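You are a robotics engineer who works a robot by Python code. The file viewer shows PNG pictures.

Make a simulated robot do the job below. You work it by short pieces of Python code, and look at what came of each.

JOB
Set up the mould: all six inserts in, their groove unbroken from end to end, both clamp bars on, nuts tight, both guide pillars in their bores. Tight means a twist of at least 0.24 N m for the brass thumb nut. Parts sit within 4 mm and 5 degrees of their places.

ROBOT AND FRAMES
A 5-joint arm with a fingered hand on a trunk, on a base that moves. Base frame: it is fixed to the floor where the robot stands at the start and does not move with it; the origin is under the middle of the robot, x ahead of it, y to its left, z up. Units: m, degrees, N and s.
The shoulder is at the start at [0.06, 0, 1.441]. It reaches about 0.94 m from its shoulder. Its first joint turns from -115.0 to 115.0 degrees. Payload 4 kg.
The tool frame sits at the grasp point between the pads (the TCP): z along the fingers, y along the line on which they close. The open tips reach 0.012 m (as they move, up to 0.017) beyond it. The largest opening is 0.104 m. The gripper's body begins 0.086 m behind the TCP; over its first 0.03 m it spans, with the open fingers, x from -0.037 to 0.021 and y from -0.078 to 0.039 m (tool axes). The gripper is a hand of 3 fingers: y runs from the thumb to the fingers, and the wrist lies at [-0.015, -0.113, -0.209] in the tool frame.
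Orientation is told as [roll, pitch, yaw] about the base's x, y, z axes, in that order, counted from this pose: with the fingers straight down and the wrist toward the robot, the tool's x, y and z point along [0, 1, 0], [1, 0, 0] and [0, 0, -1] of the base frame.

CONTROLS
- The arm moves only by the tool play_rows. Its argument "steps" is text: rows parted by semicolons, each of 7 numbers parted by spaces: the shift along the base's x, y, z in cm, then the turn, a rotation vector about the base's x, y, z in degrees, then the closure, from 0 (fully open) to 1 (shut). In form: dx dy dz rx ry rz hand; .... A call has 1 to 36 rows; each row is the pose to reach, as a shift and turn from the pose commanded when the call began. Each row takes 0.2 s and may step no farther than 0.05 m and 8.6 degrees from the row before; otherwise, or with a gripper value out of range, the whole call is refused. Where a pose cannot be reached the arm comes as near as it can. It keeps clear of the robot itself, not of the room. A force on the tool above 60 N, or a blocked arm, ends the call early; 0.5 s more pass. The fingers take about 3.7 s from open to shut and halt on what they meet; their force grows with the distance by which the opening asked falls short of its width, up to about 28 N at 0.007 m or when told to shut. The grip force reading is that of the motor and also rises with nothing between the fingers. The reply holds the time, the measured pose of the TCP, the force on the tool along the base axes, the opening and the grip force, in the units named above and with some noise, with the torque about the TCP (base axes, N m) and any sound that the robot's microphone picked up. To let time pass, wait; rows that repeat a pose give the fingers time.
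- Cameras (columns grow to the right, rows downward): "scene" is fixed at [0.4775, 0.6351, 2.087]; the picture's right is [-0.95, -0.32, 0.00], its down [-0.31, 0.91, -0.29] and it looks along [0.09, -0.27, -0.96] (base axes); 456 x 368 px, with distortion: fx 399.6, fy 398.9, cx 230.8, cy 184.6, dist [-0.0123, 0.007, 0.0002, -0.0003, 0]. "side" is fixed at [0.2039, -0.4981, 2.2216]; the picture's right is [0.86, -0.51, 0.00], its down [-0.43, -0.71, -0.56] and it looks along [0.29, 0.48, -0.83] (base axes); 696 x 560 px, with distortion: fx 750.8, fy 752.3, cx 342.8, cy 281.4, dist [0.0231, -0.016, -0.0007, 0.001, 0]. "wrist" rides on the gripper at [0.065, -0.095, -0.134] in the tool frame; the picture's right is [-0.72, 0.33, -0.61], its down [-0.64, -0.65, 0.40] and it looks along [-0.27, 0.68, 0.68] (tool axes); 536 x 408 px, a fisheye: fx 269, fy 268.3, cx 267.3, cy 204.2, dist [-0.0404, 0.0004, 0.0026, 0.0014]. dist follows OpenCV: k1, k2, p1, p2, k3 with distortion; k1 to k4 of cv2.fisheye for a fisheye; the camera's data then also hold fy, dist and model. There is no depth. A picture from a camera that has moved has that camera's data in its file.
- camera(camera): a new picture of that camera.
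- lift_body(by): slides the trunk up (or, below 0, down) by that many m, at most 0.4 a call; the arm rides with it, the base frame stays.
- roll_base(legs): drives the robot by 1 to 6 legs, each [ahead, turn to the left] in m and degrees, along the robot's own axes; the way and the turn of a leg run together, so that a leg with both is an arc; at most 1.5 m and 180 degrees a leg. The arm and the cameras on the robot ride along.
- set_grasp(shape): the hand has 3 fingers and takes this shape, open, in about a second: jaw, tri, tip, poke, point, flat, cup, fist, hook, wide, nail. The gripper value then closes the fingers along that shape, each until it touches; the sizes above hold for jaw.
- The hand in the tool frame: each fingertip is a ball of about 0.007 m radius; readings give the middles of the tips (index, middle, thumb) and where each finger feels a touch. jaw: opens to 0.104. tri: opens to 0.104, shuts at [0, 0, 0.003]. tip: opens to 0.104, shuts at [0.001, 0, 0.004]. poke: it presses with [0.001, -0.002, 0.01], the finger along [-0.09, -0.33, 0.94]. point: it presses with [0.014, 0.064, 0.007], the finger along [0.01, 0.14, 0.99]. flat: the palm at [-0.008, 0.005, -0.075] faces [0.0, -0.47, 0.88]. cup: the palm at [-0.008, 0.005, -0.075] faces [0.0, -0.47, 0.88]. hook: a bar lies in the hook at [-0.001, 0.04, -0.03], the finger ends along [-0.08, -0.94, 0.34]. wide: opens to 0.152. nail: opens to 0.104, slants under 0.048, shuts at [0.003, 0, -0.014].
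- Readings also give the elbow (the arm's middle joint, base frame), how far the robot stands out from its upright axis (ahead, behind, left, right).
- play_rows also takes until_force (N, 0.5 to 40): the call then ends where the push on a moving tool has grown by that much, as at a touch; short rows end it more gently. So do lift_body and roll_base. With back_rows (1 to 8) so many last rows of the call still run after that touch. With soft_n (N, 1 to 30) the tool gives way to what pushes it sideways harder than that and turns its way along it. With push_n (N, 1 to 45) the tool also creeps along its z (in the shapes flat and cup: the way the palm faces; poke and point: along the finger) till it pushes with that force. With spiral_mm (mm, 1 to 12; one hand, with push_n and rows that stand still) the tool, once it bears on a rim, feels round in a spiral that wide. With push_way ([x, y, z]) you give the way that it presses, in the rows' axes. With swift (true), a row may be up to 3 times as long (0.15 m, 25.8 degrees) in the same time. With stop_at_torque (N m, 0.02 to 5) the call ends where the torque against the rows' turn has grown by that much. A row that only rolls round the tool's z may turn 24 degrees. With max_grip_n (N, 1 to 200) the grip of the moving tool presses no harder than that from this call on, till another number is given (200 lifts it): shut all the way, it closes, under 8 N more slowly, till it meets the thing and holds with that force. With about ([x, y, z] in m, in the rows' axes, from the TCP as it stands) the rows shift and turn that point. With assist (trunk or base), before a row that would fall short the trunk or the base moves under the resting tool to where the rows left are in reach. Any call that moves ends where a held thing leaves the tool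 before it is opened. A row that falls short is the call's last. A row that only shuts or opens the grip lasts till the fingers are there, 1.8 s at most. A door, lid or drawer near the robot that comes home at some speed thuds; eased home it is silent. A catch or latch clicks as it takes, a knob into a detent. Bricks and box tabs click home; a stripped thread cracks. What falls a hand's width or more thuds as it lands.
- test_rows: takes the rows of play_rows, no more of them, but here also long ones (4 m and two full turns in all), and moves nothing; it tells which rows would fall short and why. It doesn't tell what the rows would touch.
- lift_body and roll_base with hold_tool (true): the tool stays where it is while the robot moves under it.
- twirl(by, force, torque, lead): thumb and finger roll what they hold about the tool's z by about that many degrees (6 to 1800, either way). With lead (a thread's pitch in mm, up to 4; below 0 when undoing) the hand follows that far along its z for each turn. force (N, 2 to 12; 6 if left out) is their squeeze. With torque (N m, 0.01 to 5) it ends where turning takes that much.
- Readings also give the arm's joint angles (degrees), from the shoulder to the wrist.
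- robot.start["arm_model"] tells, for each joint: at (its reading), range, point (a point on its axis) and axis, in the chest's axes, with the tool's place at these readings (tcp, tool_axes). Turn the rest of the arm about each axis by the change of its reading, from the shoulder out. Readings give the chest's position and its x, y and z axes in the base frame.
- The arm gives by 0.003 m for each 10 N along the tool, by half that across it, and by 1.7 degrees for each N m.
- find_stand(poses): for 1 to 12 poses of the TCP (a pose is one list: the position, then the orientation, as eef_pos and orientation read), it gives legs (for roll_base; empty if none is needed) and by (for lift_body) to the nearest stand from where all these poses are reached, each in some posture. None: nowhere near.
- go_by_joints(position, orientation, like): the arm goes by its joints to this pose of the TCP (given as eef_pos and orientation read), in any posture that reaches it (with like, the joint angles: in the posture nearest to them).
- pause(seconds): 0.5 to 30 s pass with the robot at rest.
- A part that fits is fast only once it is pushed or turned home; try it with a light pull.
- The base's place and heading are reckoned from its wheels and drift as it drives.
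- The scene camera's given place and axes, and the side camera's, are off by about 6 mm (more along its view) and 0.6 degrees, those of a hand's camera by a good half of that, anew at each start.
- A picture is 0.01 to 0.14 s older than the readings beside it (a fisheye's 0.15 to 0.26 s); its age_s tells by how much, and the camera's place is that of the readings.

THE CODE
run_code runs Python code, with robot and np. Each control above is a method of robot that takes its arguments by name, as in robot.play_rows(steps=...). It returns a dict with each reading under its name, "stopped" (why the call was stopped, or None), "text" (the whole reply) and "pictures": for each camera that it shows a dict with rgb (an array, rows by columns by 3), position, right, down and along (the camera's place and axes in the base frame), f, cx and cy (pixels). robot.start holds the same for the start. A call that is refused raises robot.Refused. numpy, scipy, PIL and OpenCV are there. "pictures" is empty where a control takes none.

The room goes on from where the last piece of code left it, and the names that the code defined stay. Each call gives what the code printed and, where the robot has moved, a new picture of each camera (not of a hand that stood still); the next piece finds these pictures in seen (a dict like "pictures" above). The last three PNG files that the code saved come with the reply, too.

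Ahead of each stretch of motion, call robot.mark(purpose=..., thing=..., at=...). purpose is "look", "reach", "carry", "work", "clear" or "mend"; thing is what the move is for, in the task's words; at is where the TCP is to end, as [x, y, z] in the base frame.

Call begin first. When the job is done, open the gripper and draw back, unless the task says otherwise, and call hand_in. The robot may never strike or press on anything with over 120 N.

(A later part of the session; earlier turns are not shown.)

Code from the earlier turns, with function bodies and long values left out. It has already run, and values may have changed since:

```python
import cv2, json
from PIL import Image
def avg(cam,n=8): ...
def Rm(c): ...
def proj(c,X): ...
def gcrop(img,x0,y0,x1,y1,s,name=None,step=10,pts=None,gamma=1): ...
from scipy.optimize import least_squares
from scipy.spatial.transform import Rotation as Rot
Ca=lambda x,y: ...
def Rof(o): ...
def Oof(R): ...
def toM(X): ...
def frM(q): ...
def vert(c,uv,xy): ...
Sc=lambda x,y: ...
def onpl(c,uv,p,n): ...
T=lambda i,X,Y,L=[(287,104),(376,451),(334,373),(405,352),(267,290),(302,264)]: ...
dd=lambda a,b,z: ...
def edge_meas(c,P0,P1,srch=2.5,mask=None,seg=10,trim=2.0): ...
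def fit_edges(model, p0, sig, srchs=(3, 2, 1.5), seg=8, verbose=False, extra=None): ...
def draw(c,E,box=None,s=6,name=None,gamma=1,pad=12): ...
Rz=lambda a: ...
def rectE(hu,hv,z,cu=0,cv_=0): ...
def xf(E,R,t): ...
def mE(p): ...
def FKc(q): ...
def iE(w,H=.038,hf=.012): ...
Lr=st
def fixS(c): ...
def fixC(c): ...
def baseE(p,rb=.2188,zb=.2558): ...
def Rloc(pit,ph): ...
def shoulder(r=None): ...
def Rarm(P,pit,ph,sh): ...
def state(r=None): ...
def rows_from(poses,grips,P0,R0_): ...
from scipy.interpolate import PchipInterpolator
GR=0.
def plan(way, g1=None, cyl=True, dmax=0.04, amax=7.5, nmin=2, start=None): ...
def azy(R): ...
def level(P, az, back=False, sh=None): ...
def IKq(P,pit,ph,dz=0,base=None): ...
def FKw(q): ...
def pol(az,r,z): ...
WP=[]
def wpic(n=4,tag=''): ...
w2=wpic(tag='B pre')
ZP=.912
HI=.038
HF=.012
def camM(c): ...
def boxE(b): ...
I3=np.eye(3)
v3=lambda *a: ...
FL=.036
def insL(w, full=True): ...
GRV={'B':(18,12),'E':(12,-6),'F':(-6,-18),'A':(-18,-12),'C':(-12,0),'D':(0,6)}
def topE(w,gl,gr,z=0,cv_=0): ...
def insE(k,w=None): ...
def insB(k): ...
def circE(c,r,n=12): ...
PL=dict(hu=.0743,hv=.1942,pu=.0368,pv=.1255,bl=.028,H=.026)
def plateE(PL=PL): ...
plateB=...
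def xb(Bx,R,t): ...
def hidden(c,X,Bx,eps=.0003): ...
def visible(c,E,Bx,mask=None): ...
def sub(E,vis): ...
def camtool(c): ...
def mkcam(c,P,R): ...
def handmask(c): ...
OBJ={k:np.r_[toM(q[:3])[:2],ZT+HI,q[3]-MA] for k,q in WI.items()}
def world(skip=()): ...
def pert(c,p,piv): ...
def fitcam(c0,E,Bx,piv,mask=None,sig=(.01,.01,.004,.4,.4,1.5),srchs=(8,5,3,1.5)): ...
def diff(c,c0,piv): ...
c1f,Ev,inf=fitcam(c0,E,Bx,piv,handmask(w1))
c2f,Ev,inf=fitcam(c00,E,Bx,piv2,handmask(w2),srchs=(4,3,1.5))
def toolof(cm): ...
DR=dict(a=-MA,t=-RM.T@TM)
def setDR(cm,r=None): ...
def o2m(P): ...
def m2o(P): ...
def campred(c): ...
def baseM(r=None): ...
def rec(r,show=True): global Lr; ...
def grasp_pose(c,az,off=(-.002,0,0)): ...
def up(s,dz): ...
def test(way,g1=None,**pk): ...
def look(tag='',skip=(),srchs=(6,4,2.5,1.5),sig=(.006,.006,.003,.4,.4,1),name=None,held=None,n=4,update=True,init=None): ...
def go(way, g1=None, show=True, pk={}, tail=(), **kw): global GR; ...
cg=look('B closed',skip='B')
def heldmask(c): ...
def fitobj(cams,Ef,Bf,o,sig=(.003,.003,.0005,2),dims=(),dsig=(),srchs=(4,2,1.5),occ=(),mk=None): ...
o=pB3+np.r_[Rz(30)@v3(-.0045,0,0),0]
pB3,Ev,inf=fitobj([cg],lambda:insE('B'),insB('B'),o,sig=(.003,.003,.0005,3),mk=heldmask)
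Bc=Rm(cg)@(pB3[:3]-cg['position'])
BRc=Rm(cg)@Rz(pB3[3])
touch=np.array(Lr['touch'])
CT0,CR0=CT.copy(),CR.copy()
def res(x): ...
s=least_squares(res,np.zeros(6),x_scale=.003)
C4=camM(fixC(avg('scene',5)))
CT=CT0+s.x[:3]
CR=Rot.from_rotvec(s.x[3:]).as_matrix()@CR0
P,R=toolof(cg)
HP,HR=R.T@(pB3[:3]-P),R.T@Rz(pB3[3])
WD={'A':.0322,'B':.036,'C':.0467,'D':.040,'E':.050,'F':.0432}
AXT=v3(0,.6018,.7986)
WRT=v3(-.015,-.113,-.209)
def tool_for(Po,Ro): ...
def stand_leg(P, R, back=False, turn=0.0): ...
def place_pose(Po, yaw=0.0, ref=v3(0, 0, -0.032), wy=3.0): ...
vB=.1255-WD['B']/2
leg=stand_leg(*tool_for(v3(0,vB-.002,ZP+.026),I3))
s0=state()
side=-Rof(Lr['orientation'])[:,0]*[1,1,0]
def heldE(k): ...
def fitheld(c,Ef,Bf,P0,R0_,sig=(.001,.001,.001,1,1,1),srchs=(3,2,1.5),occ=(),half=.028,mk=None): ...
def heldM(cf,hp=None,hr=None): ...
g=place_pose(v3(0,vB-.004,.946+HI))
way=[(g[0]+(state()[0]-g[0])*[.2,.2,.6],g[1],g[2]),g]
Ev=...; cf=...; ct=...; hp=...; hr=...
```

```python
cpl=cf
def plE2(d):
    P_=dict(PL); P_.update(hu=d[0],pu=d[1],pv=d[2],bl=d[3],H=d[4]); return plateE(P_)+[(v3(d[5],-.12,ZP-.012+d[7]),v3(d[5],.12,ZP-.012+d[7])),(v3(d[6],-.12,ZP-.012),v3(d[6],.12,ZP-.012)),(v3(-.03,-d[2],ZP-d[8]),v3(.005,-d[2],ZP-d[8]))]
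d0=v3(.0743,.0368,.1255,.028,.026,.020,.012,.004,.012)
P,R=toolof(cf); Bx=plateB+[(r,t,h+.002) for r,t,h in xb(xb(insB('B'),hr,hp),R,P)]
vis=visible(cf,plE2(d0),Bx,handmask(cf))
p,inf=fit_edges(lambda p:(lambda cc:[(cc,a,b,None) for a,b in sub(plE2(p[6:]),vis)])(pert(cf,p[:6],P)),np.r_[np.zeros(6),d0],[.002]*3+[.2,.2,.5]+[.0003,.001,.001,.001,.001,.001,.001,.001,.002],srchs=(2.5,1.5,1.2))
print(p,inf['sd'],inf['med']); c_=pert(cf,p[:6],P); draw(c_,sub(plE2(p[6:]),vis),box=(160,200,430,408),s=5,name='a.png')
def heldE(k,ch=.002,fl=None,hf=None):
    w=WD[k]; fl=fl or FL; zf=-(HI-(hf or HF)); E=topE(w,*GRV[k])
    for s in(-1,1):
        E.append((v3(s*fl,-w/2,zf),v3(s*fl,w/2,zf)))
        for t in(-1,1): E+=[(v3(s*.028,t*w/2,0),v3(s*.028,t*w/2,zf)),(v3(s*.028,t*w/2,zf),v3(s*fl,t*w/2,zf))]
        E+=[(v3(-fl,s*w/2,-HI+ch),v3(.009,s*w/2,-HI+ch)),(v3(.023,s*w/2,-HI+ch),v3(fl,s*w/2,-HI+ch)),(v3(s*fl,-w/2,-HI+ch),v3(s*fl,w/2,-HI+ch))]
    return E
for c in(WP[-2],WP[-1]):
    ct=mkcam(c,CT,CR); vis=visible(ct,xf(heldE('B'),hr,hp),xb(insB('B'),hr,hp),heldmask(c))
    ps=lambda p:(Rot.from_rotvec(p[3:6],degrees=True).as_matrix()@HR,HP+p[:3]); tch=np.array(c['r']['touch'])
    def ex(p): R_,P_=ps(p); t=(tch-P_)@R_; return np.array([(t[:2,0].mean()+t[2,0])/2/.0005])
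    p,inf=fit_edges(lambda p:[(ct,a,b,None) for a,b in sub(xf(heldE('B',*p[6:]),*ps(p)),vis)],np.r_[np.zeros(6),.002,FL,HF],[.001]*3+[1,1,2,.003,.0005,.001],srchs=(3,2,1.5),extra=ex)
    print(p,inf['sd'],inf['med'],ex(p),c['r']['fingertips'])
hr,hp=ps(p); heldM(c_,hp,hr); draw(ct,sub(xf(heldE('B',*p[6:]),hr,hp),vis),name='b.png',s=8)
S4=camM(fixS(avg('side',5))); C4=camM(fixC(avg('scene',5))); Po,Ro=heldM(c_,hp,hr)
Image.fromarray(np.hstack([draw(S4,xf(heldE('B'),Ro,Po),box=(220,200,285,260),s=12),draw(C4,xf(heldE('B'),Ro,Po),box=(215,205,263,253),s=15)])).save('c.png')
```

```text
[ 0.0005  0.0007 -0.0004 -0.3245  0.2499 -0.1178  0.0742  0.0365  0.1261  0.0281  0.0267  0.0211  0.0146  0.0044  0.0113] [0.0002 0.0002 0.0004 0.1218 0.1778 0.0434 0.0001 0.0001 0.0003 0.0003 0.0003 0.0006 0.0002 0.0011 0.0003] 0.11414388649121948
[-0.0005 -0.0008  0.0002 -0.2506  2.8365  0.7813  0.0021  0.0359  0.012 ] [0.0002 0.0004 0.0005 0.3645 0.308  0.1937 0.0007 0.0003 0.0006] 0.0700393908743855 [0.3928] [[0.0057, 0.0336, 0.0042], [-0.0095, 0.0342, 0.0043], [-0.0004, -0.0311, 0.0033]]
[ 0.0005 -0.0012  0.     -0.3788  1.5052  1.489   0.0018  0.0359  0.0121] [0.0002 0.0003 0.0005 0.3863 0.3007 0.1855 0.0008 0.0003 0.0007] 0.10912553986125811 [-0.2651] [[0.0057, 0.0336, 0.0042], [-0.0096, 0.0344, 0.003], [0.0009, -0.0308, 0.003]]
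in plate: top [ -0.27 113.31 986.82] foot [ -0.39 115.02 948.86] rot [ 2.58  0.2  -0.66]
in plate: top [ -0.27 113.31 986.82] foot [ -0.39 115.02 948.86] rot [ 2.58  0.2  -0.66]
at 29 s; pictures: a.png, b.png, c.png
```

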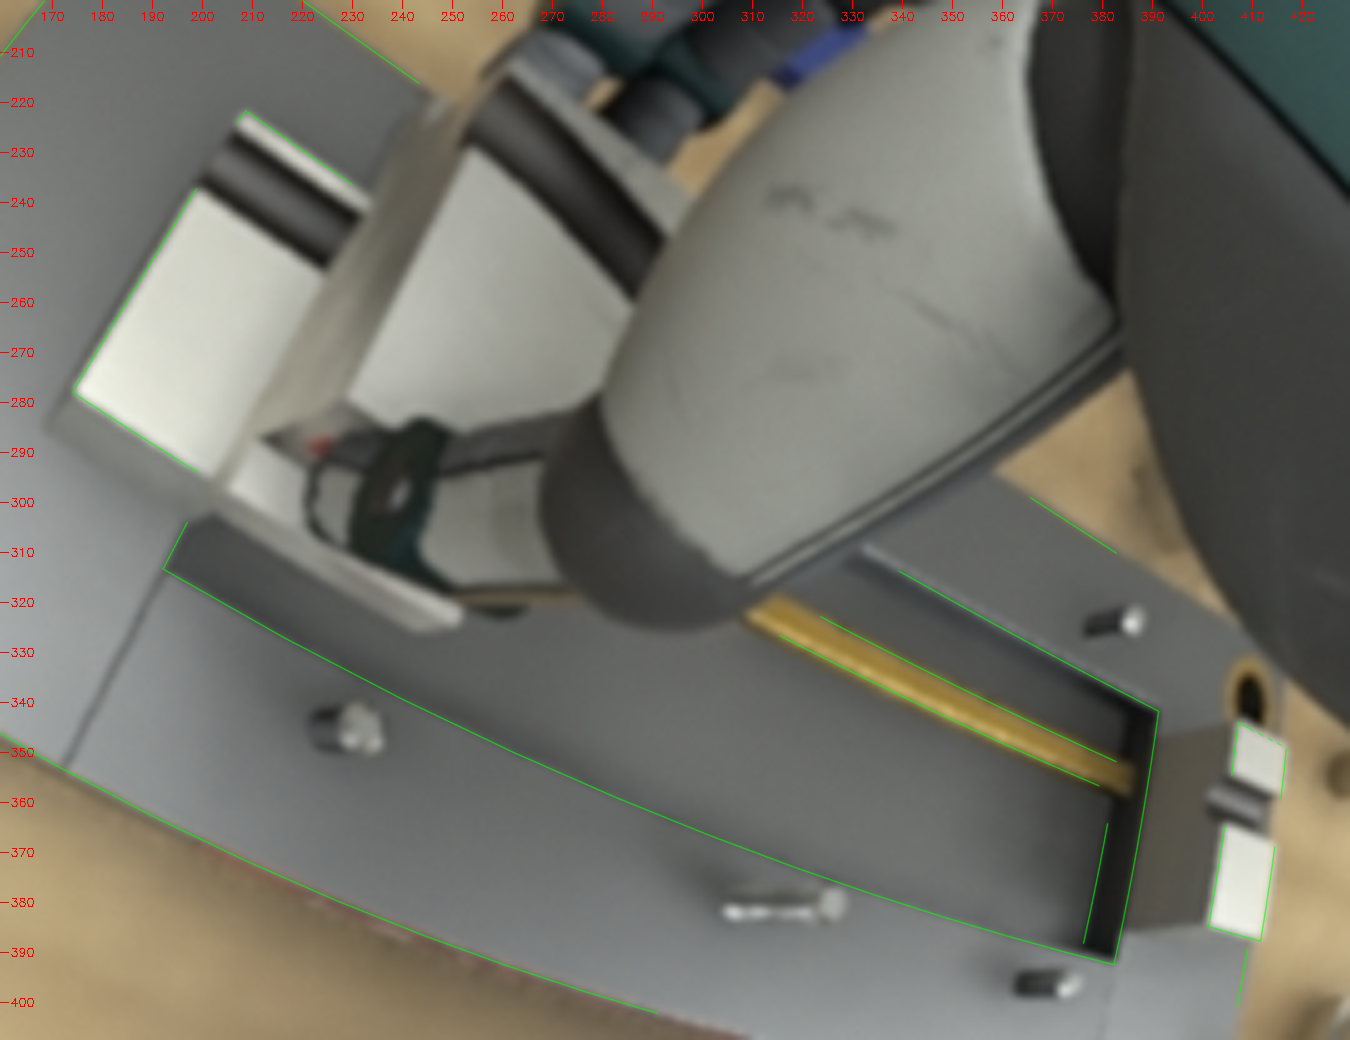

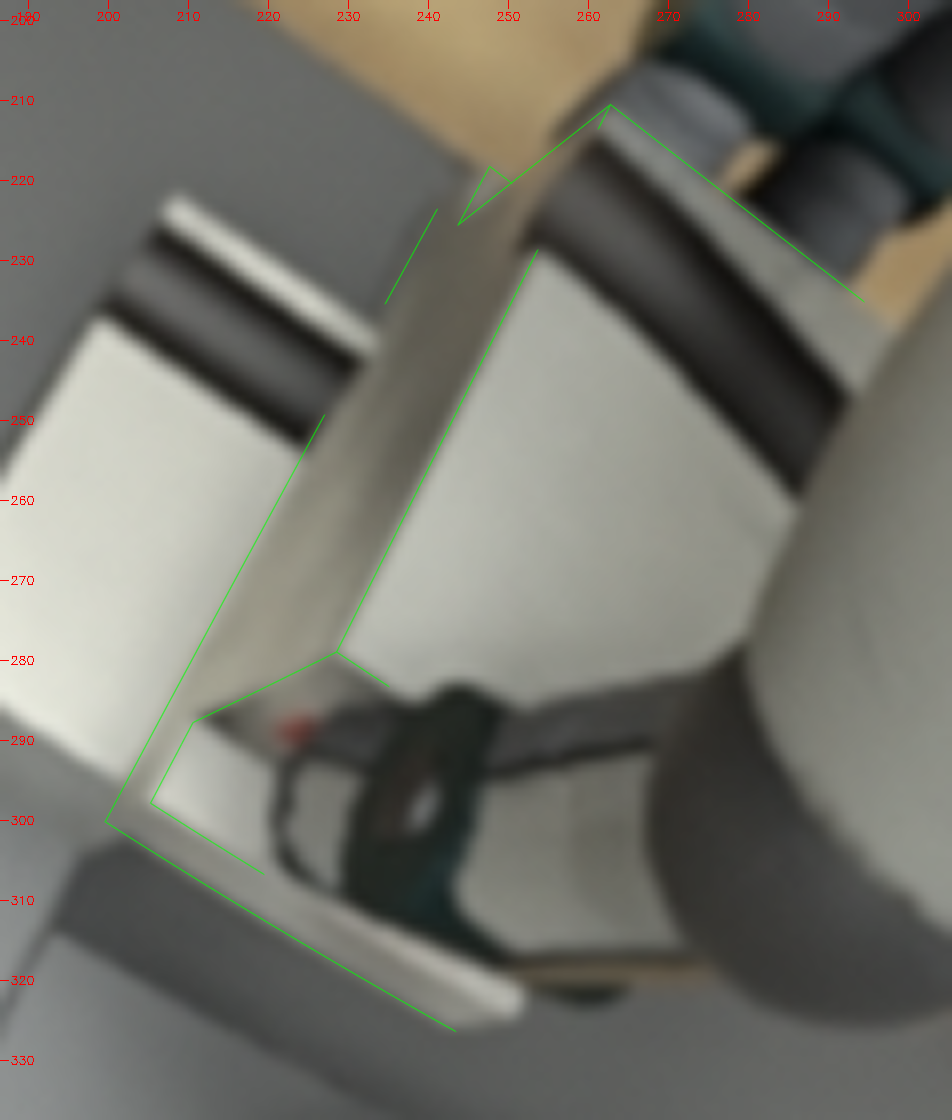

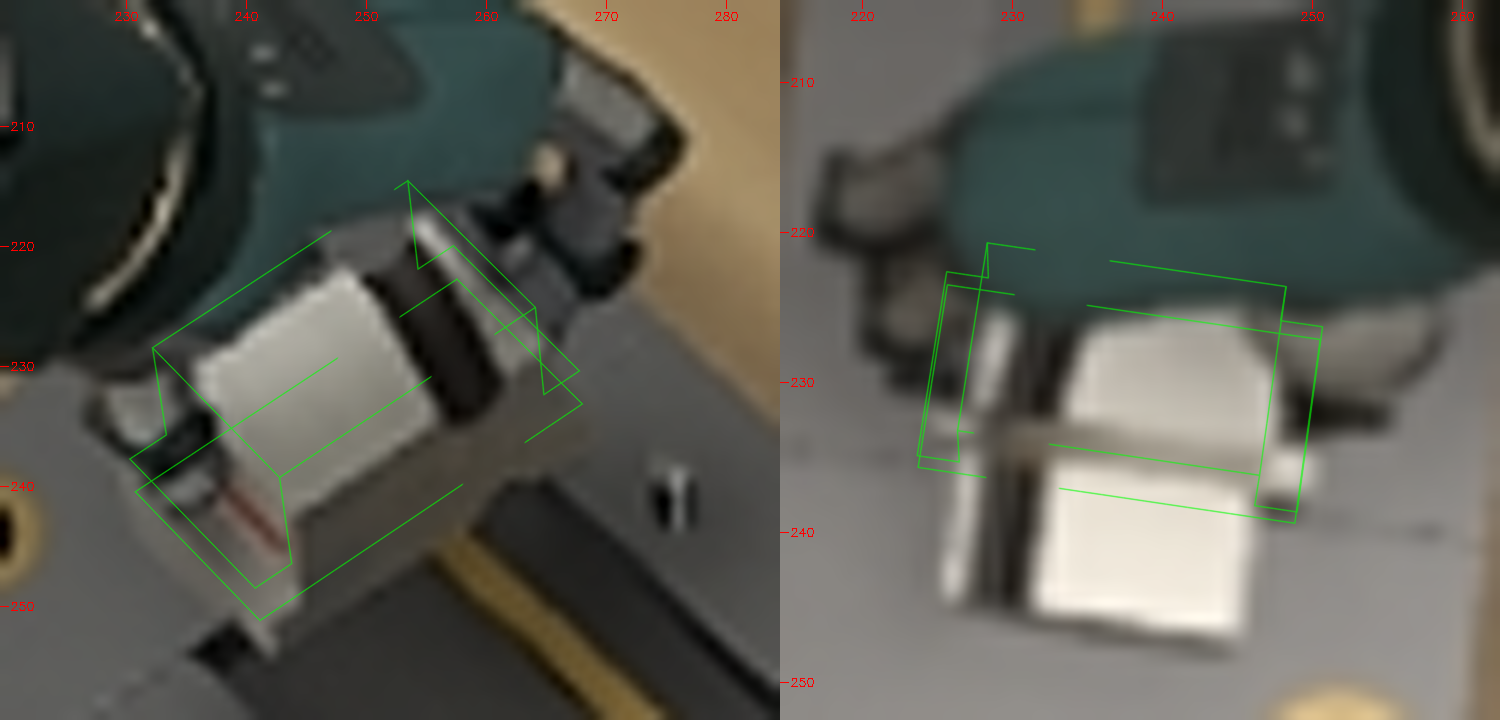

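```python
HP,HR=hp,hr; PL.update(pv=.1257,pu=.0366)
def fitfixed(Ef,Bf,Po,Ro,sig=(.005,.005,.005,.01,.01,.01),srchs=(2.5,1.5,1),name=None,cams=None,occ=(),pad=10,s=10):
    cams=cams or [camM(fixS(avg('side',5))),camM(fixC(avg('scene',5)))]
    vis=[visible(c,xf(Ef,Ro,Po),xb(Bf,Ro,Po)+list(occ)) for c in cams]
    ps=lambda p:(Rot.from_rotvec(p[3:],degrees=True).as_matrix()@Ro,Po+p[:3])
    p,inf=fit_edges(lambda p:[(c,a,b,None) for c,v in zip(cams,vis) for a,b in sub(xf(Ef,*ps(p)),v)],np.zeros(6),sig,srchs=srchs,seg=5)
    print('fixed cams',(p*[1e3,1e3,1e3,1,1,1]).round(2),'sd',(inf['sd']*[1e3,1e3,1e3,1,1,1]).round(2),'med %.2f'%inf['med'])
    if name:
        t=[draw(c,sub(xf(Ef,*ps(p)),v),s=int(s*k),pad=pad) for c,v,k in zip(cams,vis,(1,1.3))]; H=max(a.shape[0] for a in t)
        Image.fromarray(np.hstack([np.pad(a,((0,H-a.shape[0]),(0,0),(0,0))) for a in t])).save(name)
    return p
d0=v3(-.002,-.006,-.002); p=fitfixed(insE('B'),insB('B'),Po+d0,Ro,cams=[S4,C4]); dP=d0+p[:3]; print(Po+dP)
setDR(c_); Pnow=o2m(Lr['eef_pos'])+dP; DR['a']=-10.55; DR['t']=Pnow-Rz(DR['a'])@np.array(Lr['eef_pos']); print(DR,baseM())
def plan(way,g1=None,cyl=True,dmax=.04,amax=7.5,nmin=2,start=None,ease=True,gspan=(0,.77)):
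    sh=shoulder(); s0=start or state(); W=[s0]+list(way); h=np.radians(Lr['robot x, y, heading'][2])
    def enc(P,pit,ph):
        d=np.array(P[:2])-sh
        return [np.linalg.norm(d),(np.arctan2(d[1],d[0])-h+np.pi)%(2*np.pi)-np.pi,P[2],pit,ph] if cyl else [*P,pit,ph]
    def dec(x):
        P=np.r_[sh+x[0]*np.array([np.cos(x[1]+h),np.sin(x[1]+h)]),x[2]] if cyl else np.array(x[:3]); return P,Rarm(P,x[3],x[4],sh)
    Y=np.array([enc(*w) for w in W])
    cost=lambda a,b:max(np.linalg.norm(a[0]-b[0])/dmax,np.degrees(Rot.from_matrix(a[1]@b[1].T).magnitude())/amax)
    k=np.r_[0,np.cumsum([cost(dec(Y[i]),dec(Y[i+1]))+1e-3 for i in range(len(Y)-1)])]
    f=PchipInterpolator(k,Y); tt=np.linspace(0,k[-1],120); D=[dec(f(t)) for t in tt]
    c=np.r_[0,np.cumsum([cost(D[i],D[i+1])+1e-9 for i in range(119)])]
    tl=[.1,.012,.002] if ease else []
    n=min(36-len(tl),max(nmin,int(np.ceil(c[-1]+.9)))); w=np.ones(n); w[0]=w[-1]=.5; w=np.r_[w,tl]
    ss=np.cumsum(w)/w.sum(); poses=[dec(f(np.interp(s*c[-1],c,tt))) for s in ss]
    g1=GR if g1 is None else g1
    return rows_from(poses,GR+(g1-GR)*np.clip((ss-gspan[0])/(gspan[1]-gspan[0]),0,1),*D[0]),poses,g1
def inhand(c,k,sig=(.001,.001,.0007,.6,1.5,1.5),name=None,srchs=(3,2,1.5)):
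    ct=mkcam(c,CT,CR); E=insE(k); vis=visible(ct,xf(E,HR,HP),xb(insB(k),HR,HP),heldmask(c))
    ps=lambda p:(Rot.from_rotvec(p[3:6],degrees=True).as_matrix()@HR,HP+p[:3]); tch=np.array([t for t in c['r'].get('touch',[]) if t is not None])
    def ex(p):
        if tch.shape!=(3,3): return np.zeros(1)
        R_,P_=ps(p); t=(tch-P_)@R_; return np.array([(t[:2,0].mean()+t[2,0])/2/.0005])
    p,inf=fit_edges(lambda p:[(ct,a,b,None) for a,b in sub(xf(E,*ps(p)),vis)],np.zeros(6),sig,srchs=srchs,extra=ex)
    print('inhand',(p*[1e3,1e3,1e3,1,1,1]).round(2),'sd',(inf['sd']*[1e3,1e3,1e3,1,1,1]).round(2),'med %.2f n %d'%(inf['med'],inf['n']),ex(p).round(1))
    hr,hp=ps(p)
    if name: draw(ct,sub(xf(E,hr,hp),vis),name=name,s=7)
    return hp,hr
g=place_pose(v3(0,vB-.006,.917+HI)); print(place_pose.err)
go([up(g,.024),g],pk=dict(dmax=.012),until_force=4)
cf=look('B low',skip='Fgh',held=xb(insB('B'),HR,HP),name='a.png'); hp,hr=inhand(cf,'B',name='b.png'); heldM(cf); Po,Ro=heldM(cf,hp,hr); print(DR)
fitfixed(insE('B'),insB('B'),Po,Ro,name='c.png')
```

```text
fixed cams [ 0.78  0.62 -2.1   0.   -0.   -0.  ] sd [0.31 0.39 0.65 0.01 0.01 0.01] med 0.15
[-0.0015  0.1079  0.9827]
{'a': -10.55, 't': array([-0.5962, -0.2081,  0.0028])} [-0.3988 -0.0229 88.35  ]
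[1.2821 0.1664 0.0979]
t 30.8 M [  0.2 105.7 951.9] o [5.5, 0.3, 10.2] F [-0.5, -0.8, -1.5] T [0.0, -0.01, 0.0] w 0.0462 g 27.9 q [81.1, 51.5, 135.0, -43.4, 9.2] stop None
    {'touch': [[0.006, 0.0302, 0.0043], [-0.0109, 0.0293, 0.0036], [0.0013, -0.0268, 0.0026]], "joints allow a turn about the tool's z of": [0.0, 0.0]}
look B low [-1.72 -0.1  -0.54 -0.35 -0.16 -0.12] med 0.11 n 87 sd [0.06 0.08 0.11 0.04 0.09 0.03]
inhand [-0.06  0.19  0.34 -0.16  0.19 -0.18] sd [0.14 0.21 0.34 0.3  0.41 0.23] med 0.07 n 23 [0.3]
in plate: top [ -0.45 100.22 955.75] foot [ -0.38 100.87 917.75] rot [ 0.97 -0.11 -0.12]
in plate: top [ -0.26 100.19 955.4 ] foot [ -0.08 100.96 917.41] rot [ 1.16 -0.28  0.05]
{'a': np.float64(-10.6658999101923), 't': array([-0.5985, -0.207 ,  0.0023])}
fixed cams [1.32 0.71 0.92 0.   0.   0.  ] sd [0.34 0.42 0.97 0.01 0.01 0.01] med 0.24
at 31 s; pictures: scene, wrist, side, a.png, b.png, c.png
```

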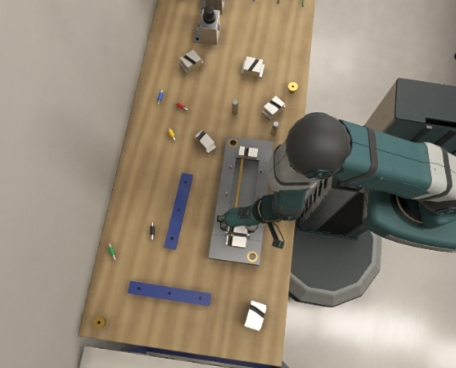

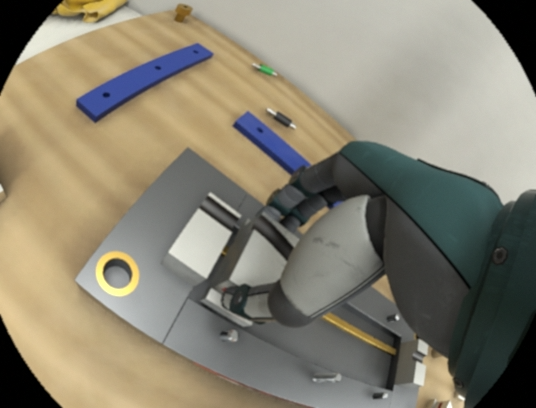

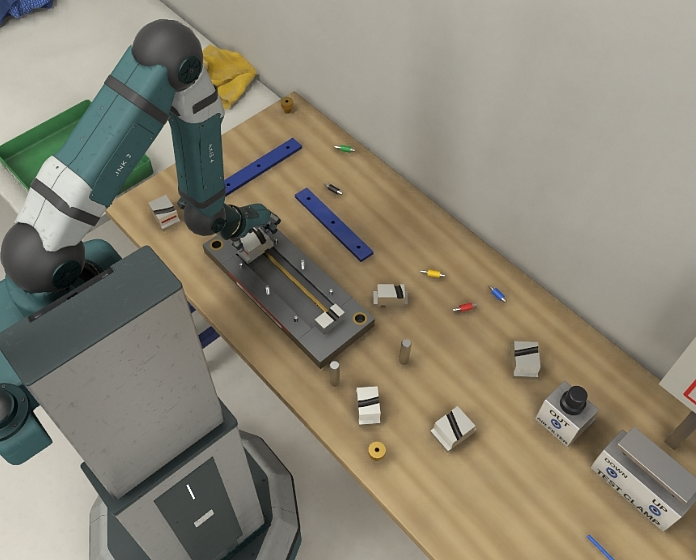

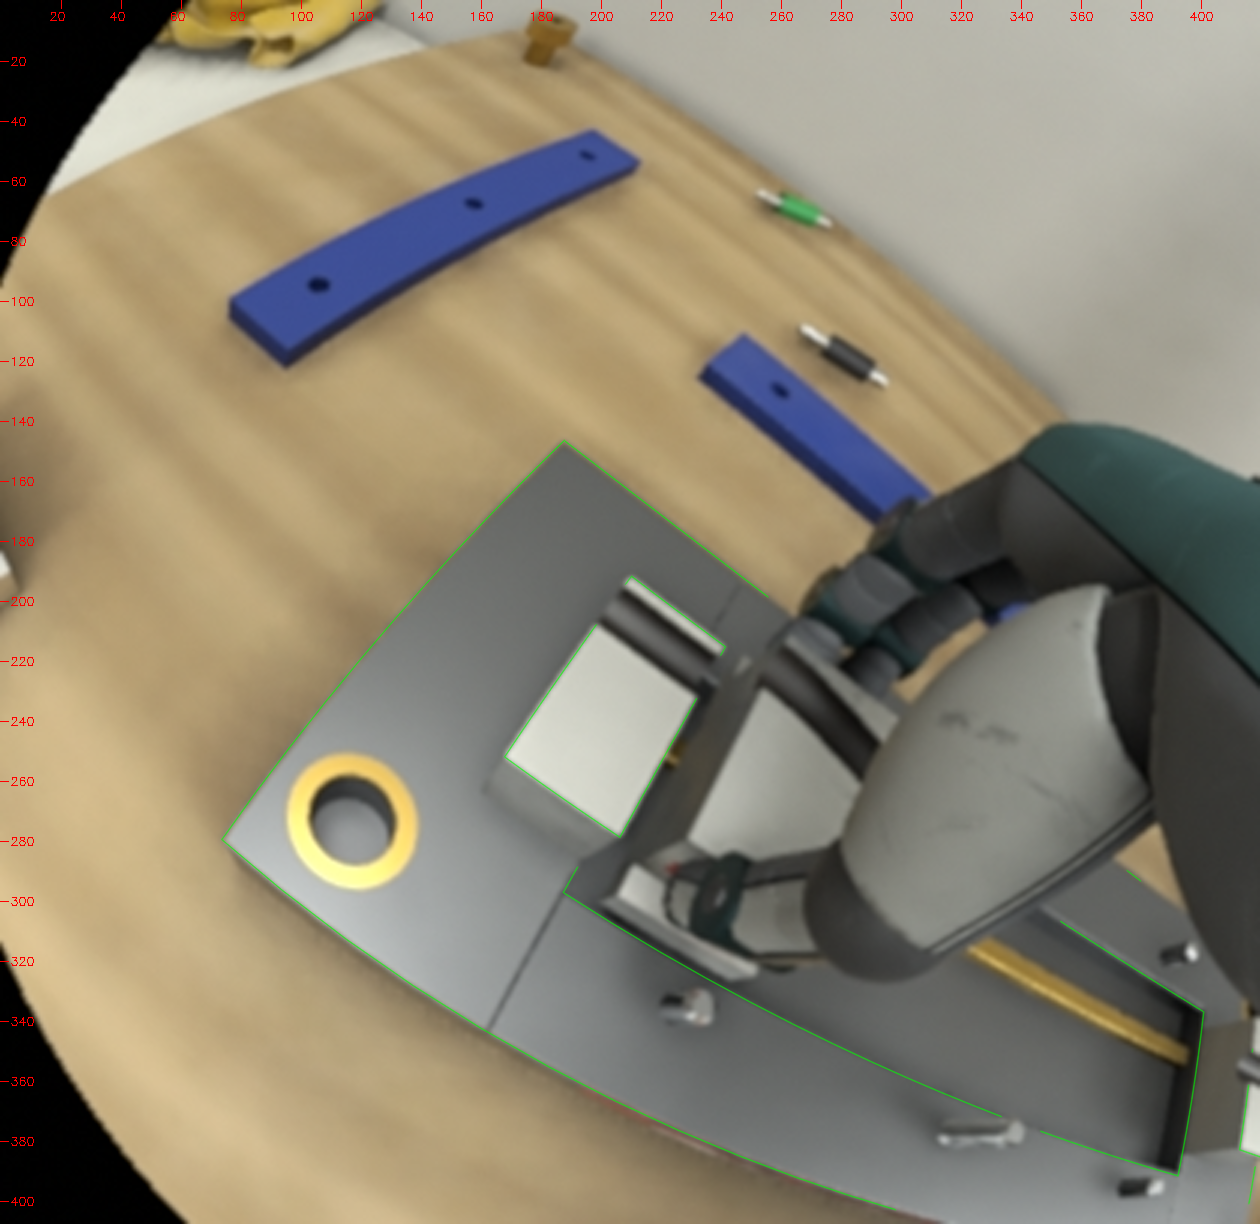

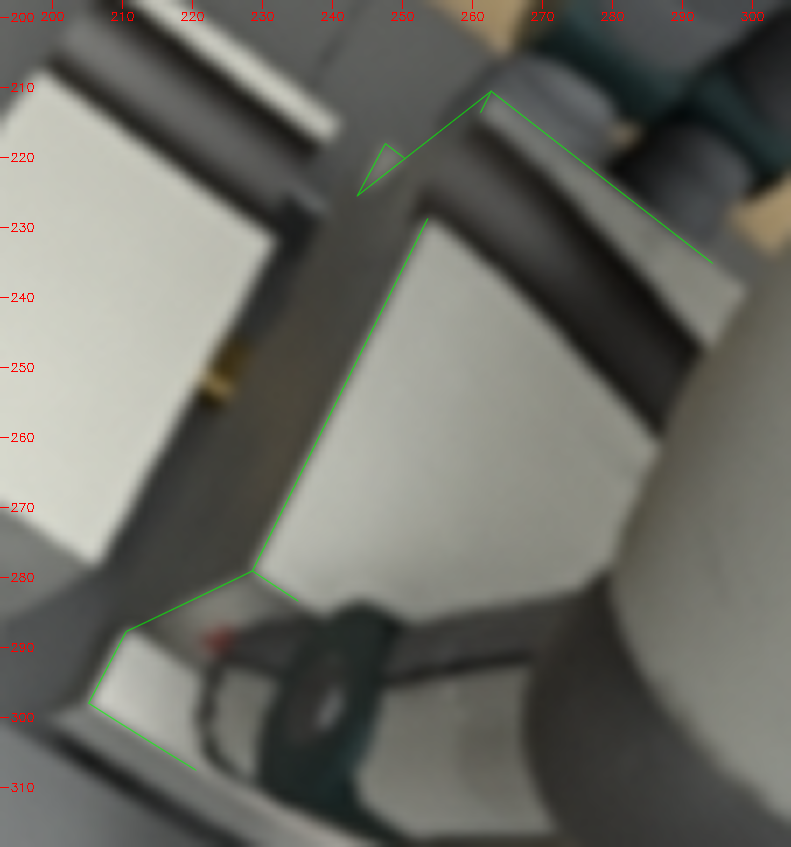

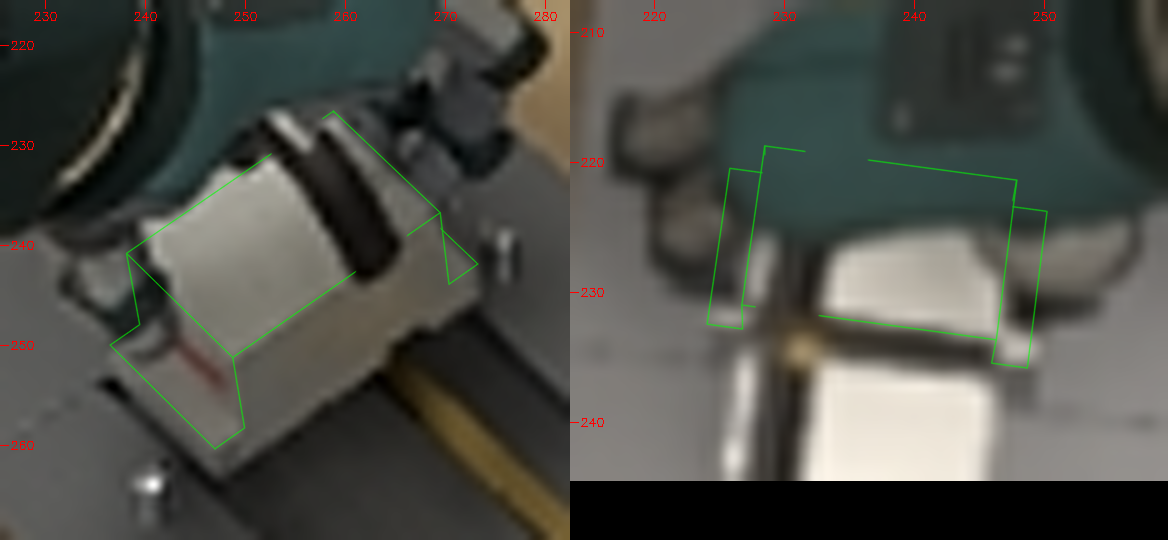

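```python
HP,HR=hp,hr
g=place_pose(v3(0,vB-.004,.8975+HI))
go([g],pk=dict(dmax=.0025,ease=False),until_force=5)
cf=look('B down',skip='Fgh',held=xb(insB('B'),HR,HP),update=False); hp,hr=inhand(cf,'B'); Po,Ro=heldM(cf,hp,hr); heldM(campred(cf))
gcrop(cf['rgb'],160,170,330,340,6,'a.png');
```

```text
t 32.7 M [ -1.7 108.1 933. ] o [5.6, 0.9, 10.4] F [-1.8, 0.3, -0.7] T [-0.03, -0.03, -0.02] w 0.0458 g 27.9 q [80.9, 54.9, 132.7, -44.1, 9.4] stop None
    {'touch': [[0.0064, 0.0284, 0.0043], [-0.0101, 0.0297, 0.0029], [0.0, -0.0265, 0.0032]], "joints allow a turn about the tool's z of": [0.0, 0.0]}
look B down [ 1.06 -0.58  2.01 -0.27 -0.62 -0.16] med 0.10 n 81 sd [0.04 0.06 0.1  0.04 0.08 0.04]
inhand [-0.26 -0.24 -0.15  0.   -0.72 -0.77] sd [0.13 0.19 0.31 0.29 0.33 0.21] med 0.11 n 23 [0.5]
in plate: top [  0.42 101.8  939.12] foot [  0.54 102.21 901.12] rot [ 0.62 -0.19  0.86]
in plate: top [ -0.34 102.63 936.94] foot [ -0.66 103.7  898.96] rot [1.61 0.48 0.24]
at 33 s; pictures: scene, wrist, side, a.png
```

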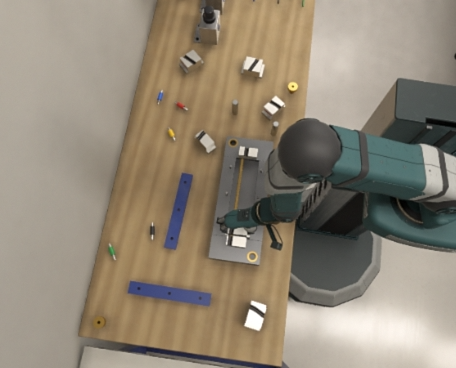

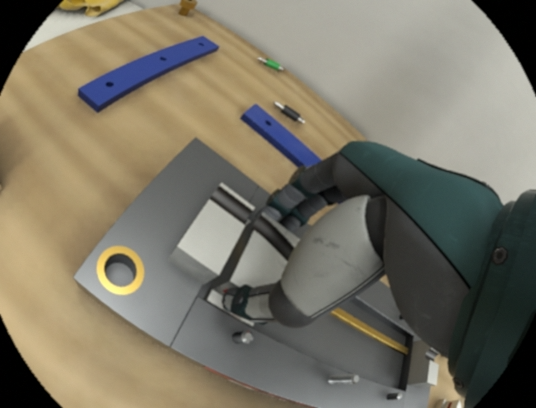

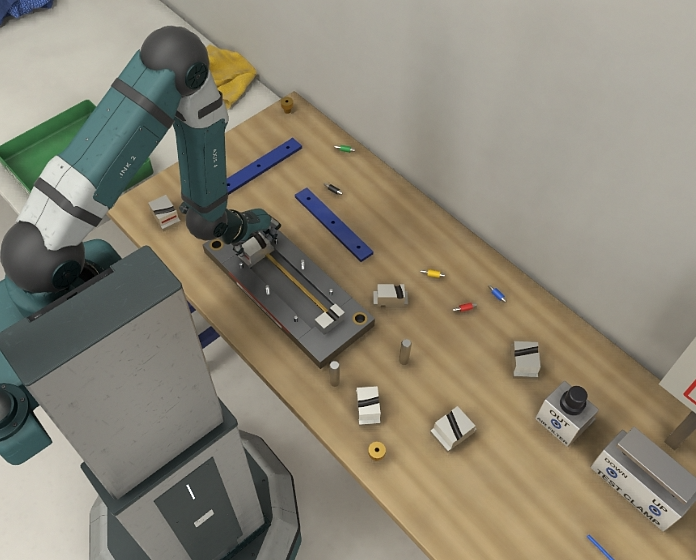

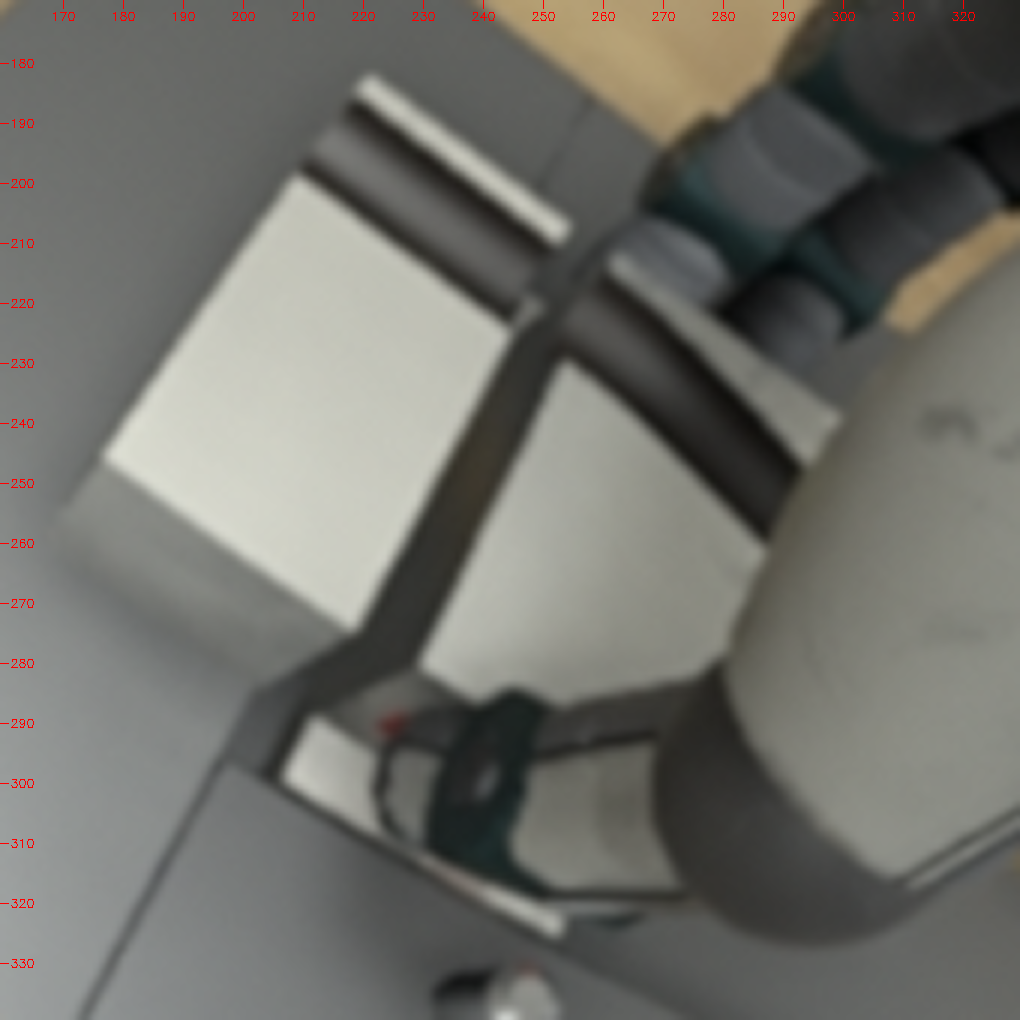

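```python
def shift(d,s=None): s=s or state(); return (s[0]+Rz(-DR['a'])@np.array(d,float),s[1],s[2])
g=shift([.0005,.0055,0]); g=(g[0],g[1],g[2]+.9)
go([g],pk=dict(dmax=.002,ease=False),until_force=5)
c=wpic(tag='B slid'); gcrop(c['rgb'],160,170,330,340,5,'a.png')
def release(thing,gopen=.36,dz=.085,g1=None,n=3):
    global GR
    s0=state(); robot.mark(purpose='clear',thing=thing,at=(s0[0]+[0,0,dz]).tolist())
    GR=gopen; s,poses,g=plan([up(s0,dz)],g1,dmax=.03,gspan=(.35,1))
    r=robot.play_rows(steps='0 0 0 0 0 0 %.3f;'%gopen+s); GR=g; return rec(r)
release('first insert',g1=.2)
OBJ['B']=v3(0,vB,ZP+.026,0)
cf=look('B left',skip='BFgh')
def check(cf,ks,name=None,dims=False):
    Es=[]
    for k in ks:
        occ=plateB+sum([xb(insB(j),Rz(o[3]),o[:3]) for j,o in OBJ.items() if j!=k],[])
        p,Ev,inf=fitobj([cf],lambda w:insE(k,w),insB(k),OBJ[k],sig=(.003,.003,.0007,2),dims=[WD[k]],dsig=[.001 if dims else 1e-5],occ=occ); Es+=Ev
        print(k,(p*[1e3,1e3,1e3,1,1e3]).round(2),'sd',(inf['sd']*[1e3,1e3,1e3,1,1e3]).round(2),'med %.2f'%inf['med']); OBJ[k]=np.r_[p[:2],OBJ[k][2],p[3]]
    if name: draw(cf,Es,name=name,s=6,pad=35)
check(cf,'B','b.png',True)
```

```text
t 34.5 M [ -2.3 111.4 932.5] o [5.9, 0.7, 10.5] F [-1.0, -0.8, 1.3] T [-0.01, -0.05, -0.05] w 0.0457 g 28.1 q [80.3, 55.1, 132.7, -44.5, 10.0] stop stopped in row 4: the force on the tool changed by as much as was asked; the commanded pose now lies on the row's line, as far along as the tool got
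    {'touch': [[0.0064, 0.0285, 0.0043], [-0.0099, 0.0285, 0.0033], [-0.0002, -0.0268, 0.0031]], "joints allow a turn about the tool's z of": [0.0, 0.0], 'stopped in row 4': "the force on the tool changed by as much as was asked; the commanded pose now lies on the row's line, as far along as the tool got"}
t 36.8 M [  -1.8  113.3 1016.8] o [5.9, 0.8, 10.5] F [-0.6, 0.0, 0.5] T [-0.03, 0.02, -0.01] w 0.0835 g 0.0 q [80.3, 38.1, 139.9, -34.7, 10.0] stop None
    {"joints allow a turn about the tool's z of": [0.0, 0.0]}
look B left [ 1.18 -1.6   0.1  -0.3   0.2  -0.1 ] med 0.20 n 91 sd [0.24 0.13 0.24 0.06 0.13 0.04]
B [  0.32 106.92 938.35   0.59  38.  ] sd [0.18 0.18 0.48 0.33 0.31] med 0.09
at 37 s; pictures: scene, wrist, side, a.png, b.png
```

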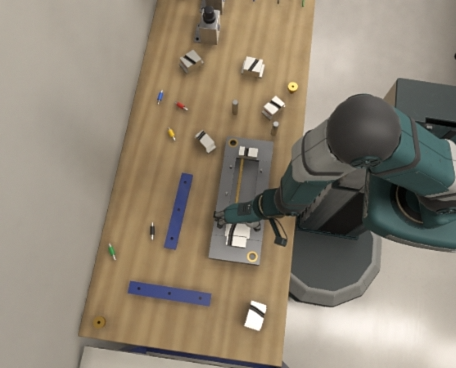

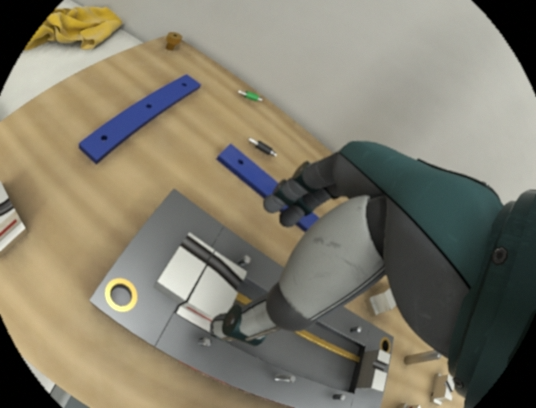

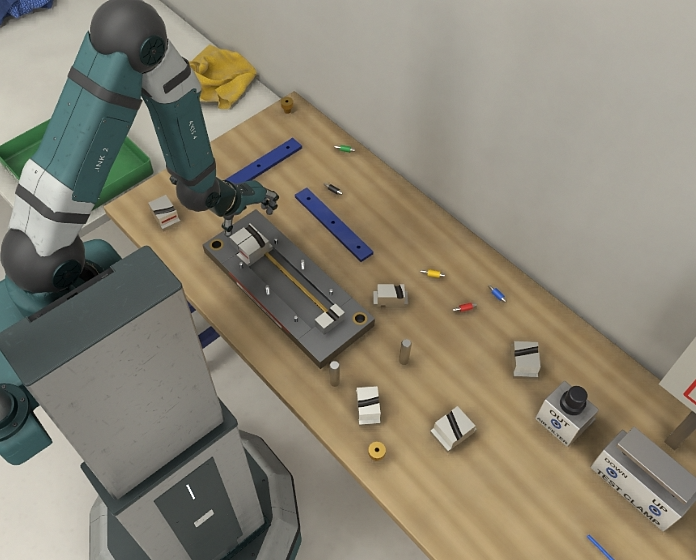

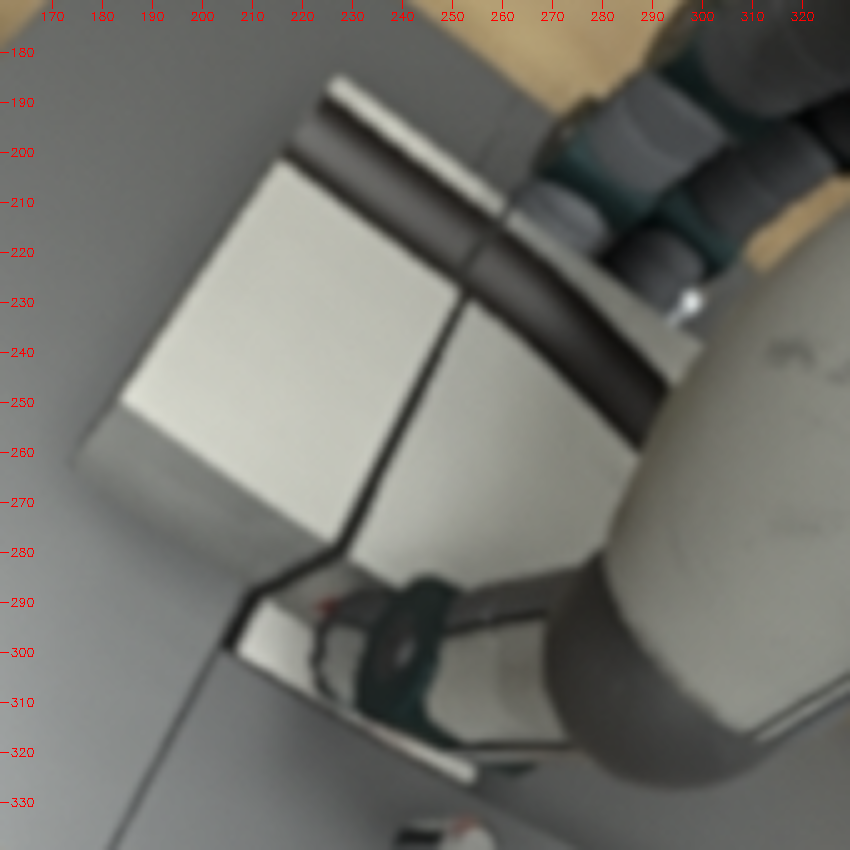

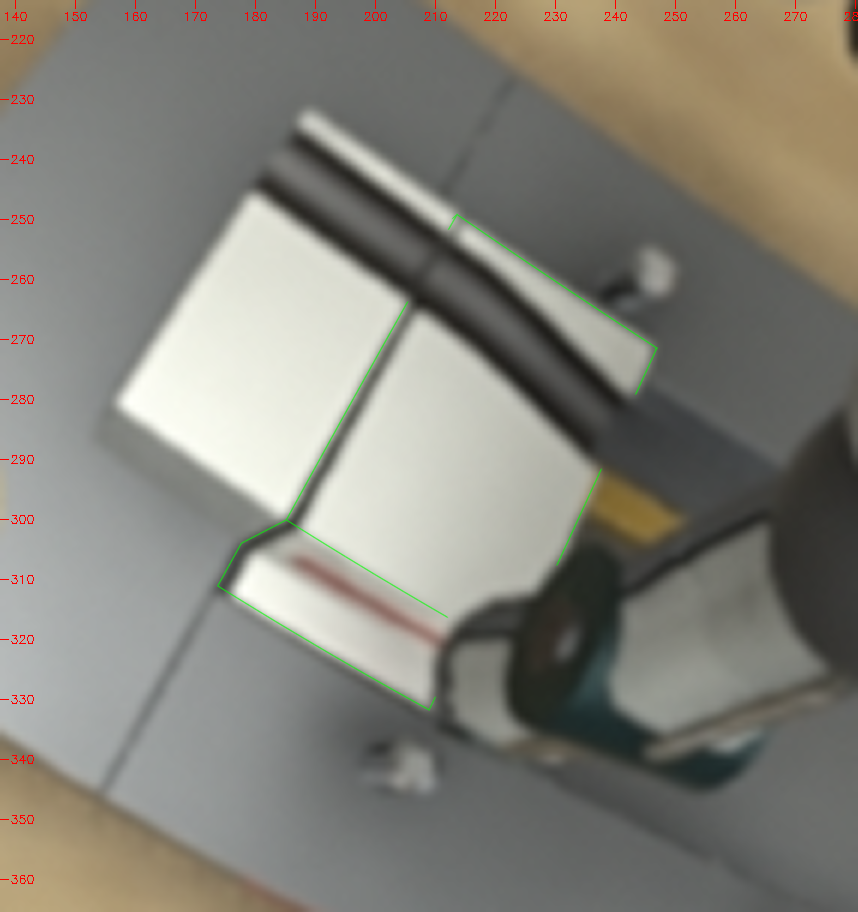

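```python
OBJ['B']=v3(.0003,.1060,ZP+.026,.5)
def level_R(az,off,back=False):
    # tool axes (plate frame) with a level closing line along az, leaning so that it lies off degrees from the arm's plane
    b=np.degrees(np.arcsin(np.tan(np.radians(off))*AXT[1]/AXT[2])); return Rof([-b,0,az])
def roll(leg):
    rec(robot.roll_base(legs=[[leg[0]/.985,leg[1]]])); print('base',baseM())
    if 'cut' in Lr['text']: print(Lr['text'][-80:])
GZ=.9105; OFF=(-.002,.002,0)
k='D'; az=OBJ[k][3]+180; R=level_R(az,11); P=np.r_[OBJ[k][:2],GZ]-R@OFF
leg=stand_leg(P,R)
robot.mark(purpose='reach',thing='second insert',at=m2o(P).tolist())
roll(leg)
g=up(grasp_pose(np.r_[OBJ[k][:2],GZ],az,OFF),.065); print(g,IKq(*g))
if test([g]):
    go([g]); cf=look('D pre',skip='D',sig=(.01,.01,.003,.4,.4,1.5),srchs=(9,6,3,1.5),name='a.png'); check(cf,'D','b.png',True); print(DR,baseM())
```

```text
leg -0.677 turn 0.0 base [-0.422 -0.7  ] head 88.1 arm az 41.3 joint1 46.9 r 0.478 wrist r 0.364
t 40.5 M [ -23.3 -575.1 1016.2] o [6.1, 0.8, 11.3] F [-0.4, -0.6, 0.6] T [-0.02, 0.0, -0.02] w 0.0835 g 0.1 q [80.2, 38.2, 139.9, -34.8, 10.0] stop None
base [-0.421  -0.7155 88.9326]
(array([ 0.5446, -0.0109,  0.9728]), np.float64(142.37200388186972), np.float64(-12.211277452026962)) (array([ 46.3863,  48.9744, 121.8033, -28.4057, -12.2113]), np.float64(7.407984727851465e-11))
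t 43.0 M [ -65.4 -319.1  975.4] o [-7.4, 0.0, 63.1] F [0.1, 0.1, -0.1] T [0.0, -0.02, 0.01] w 0.0835 g 0.2 q [46.1, 48.9, 121.8, -28.3, -12.1] stop None
    {"joints allow a turn about the tool's z of": [0.0, 0.0]}
look D pre [ 1.81 -4.61  0.63  0.03 -0.07 -0.21] med 0.10 n 100 sd [0.18 0.17 0.18 0.03 0.05 0.04]
D [ -62.08 -319.91  920.1  -127.88   40.17] sd [0.24 0.08 0.38 0.17 0.17] med 0.06
{'a': np.float64(-10.976502012161582), 't': array([-0.5957, -0.2102,  0.003 ])} [-0.4187 -0.7187 88.6235]
at 43 s; pictures: scene, wrist, side, a.png, b.png
```

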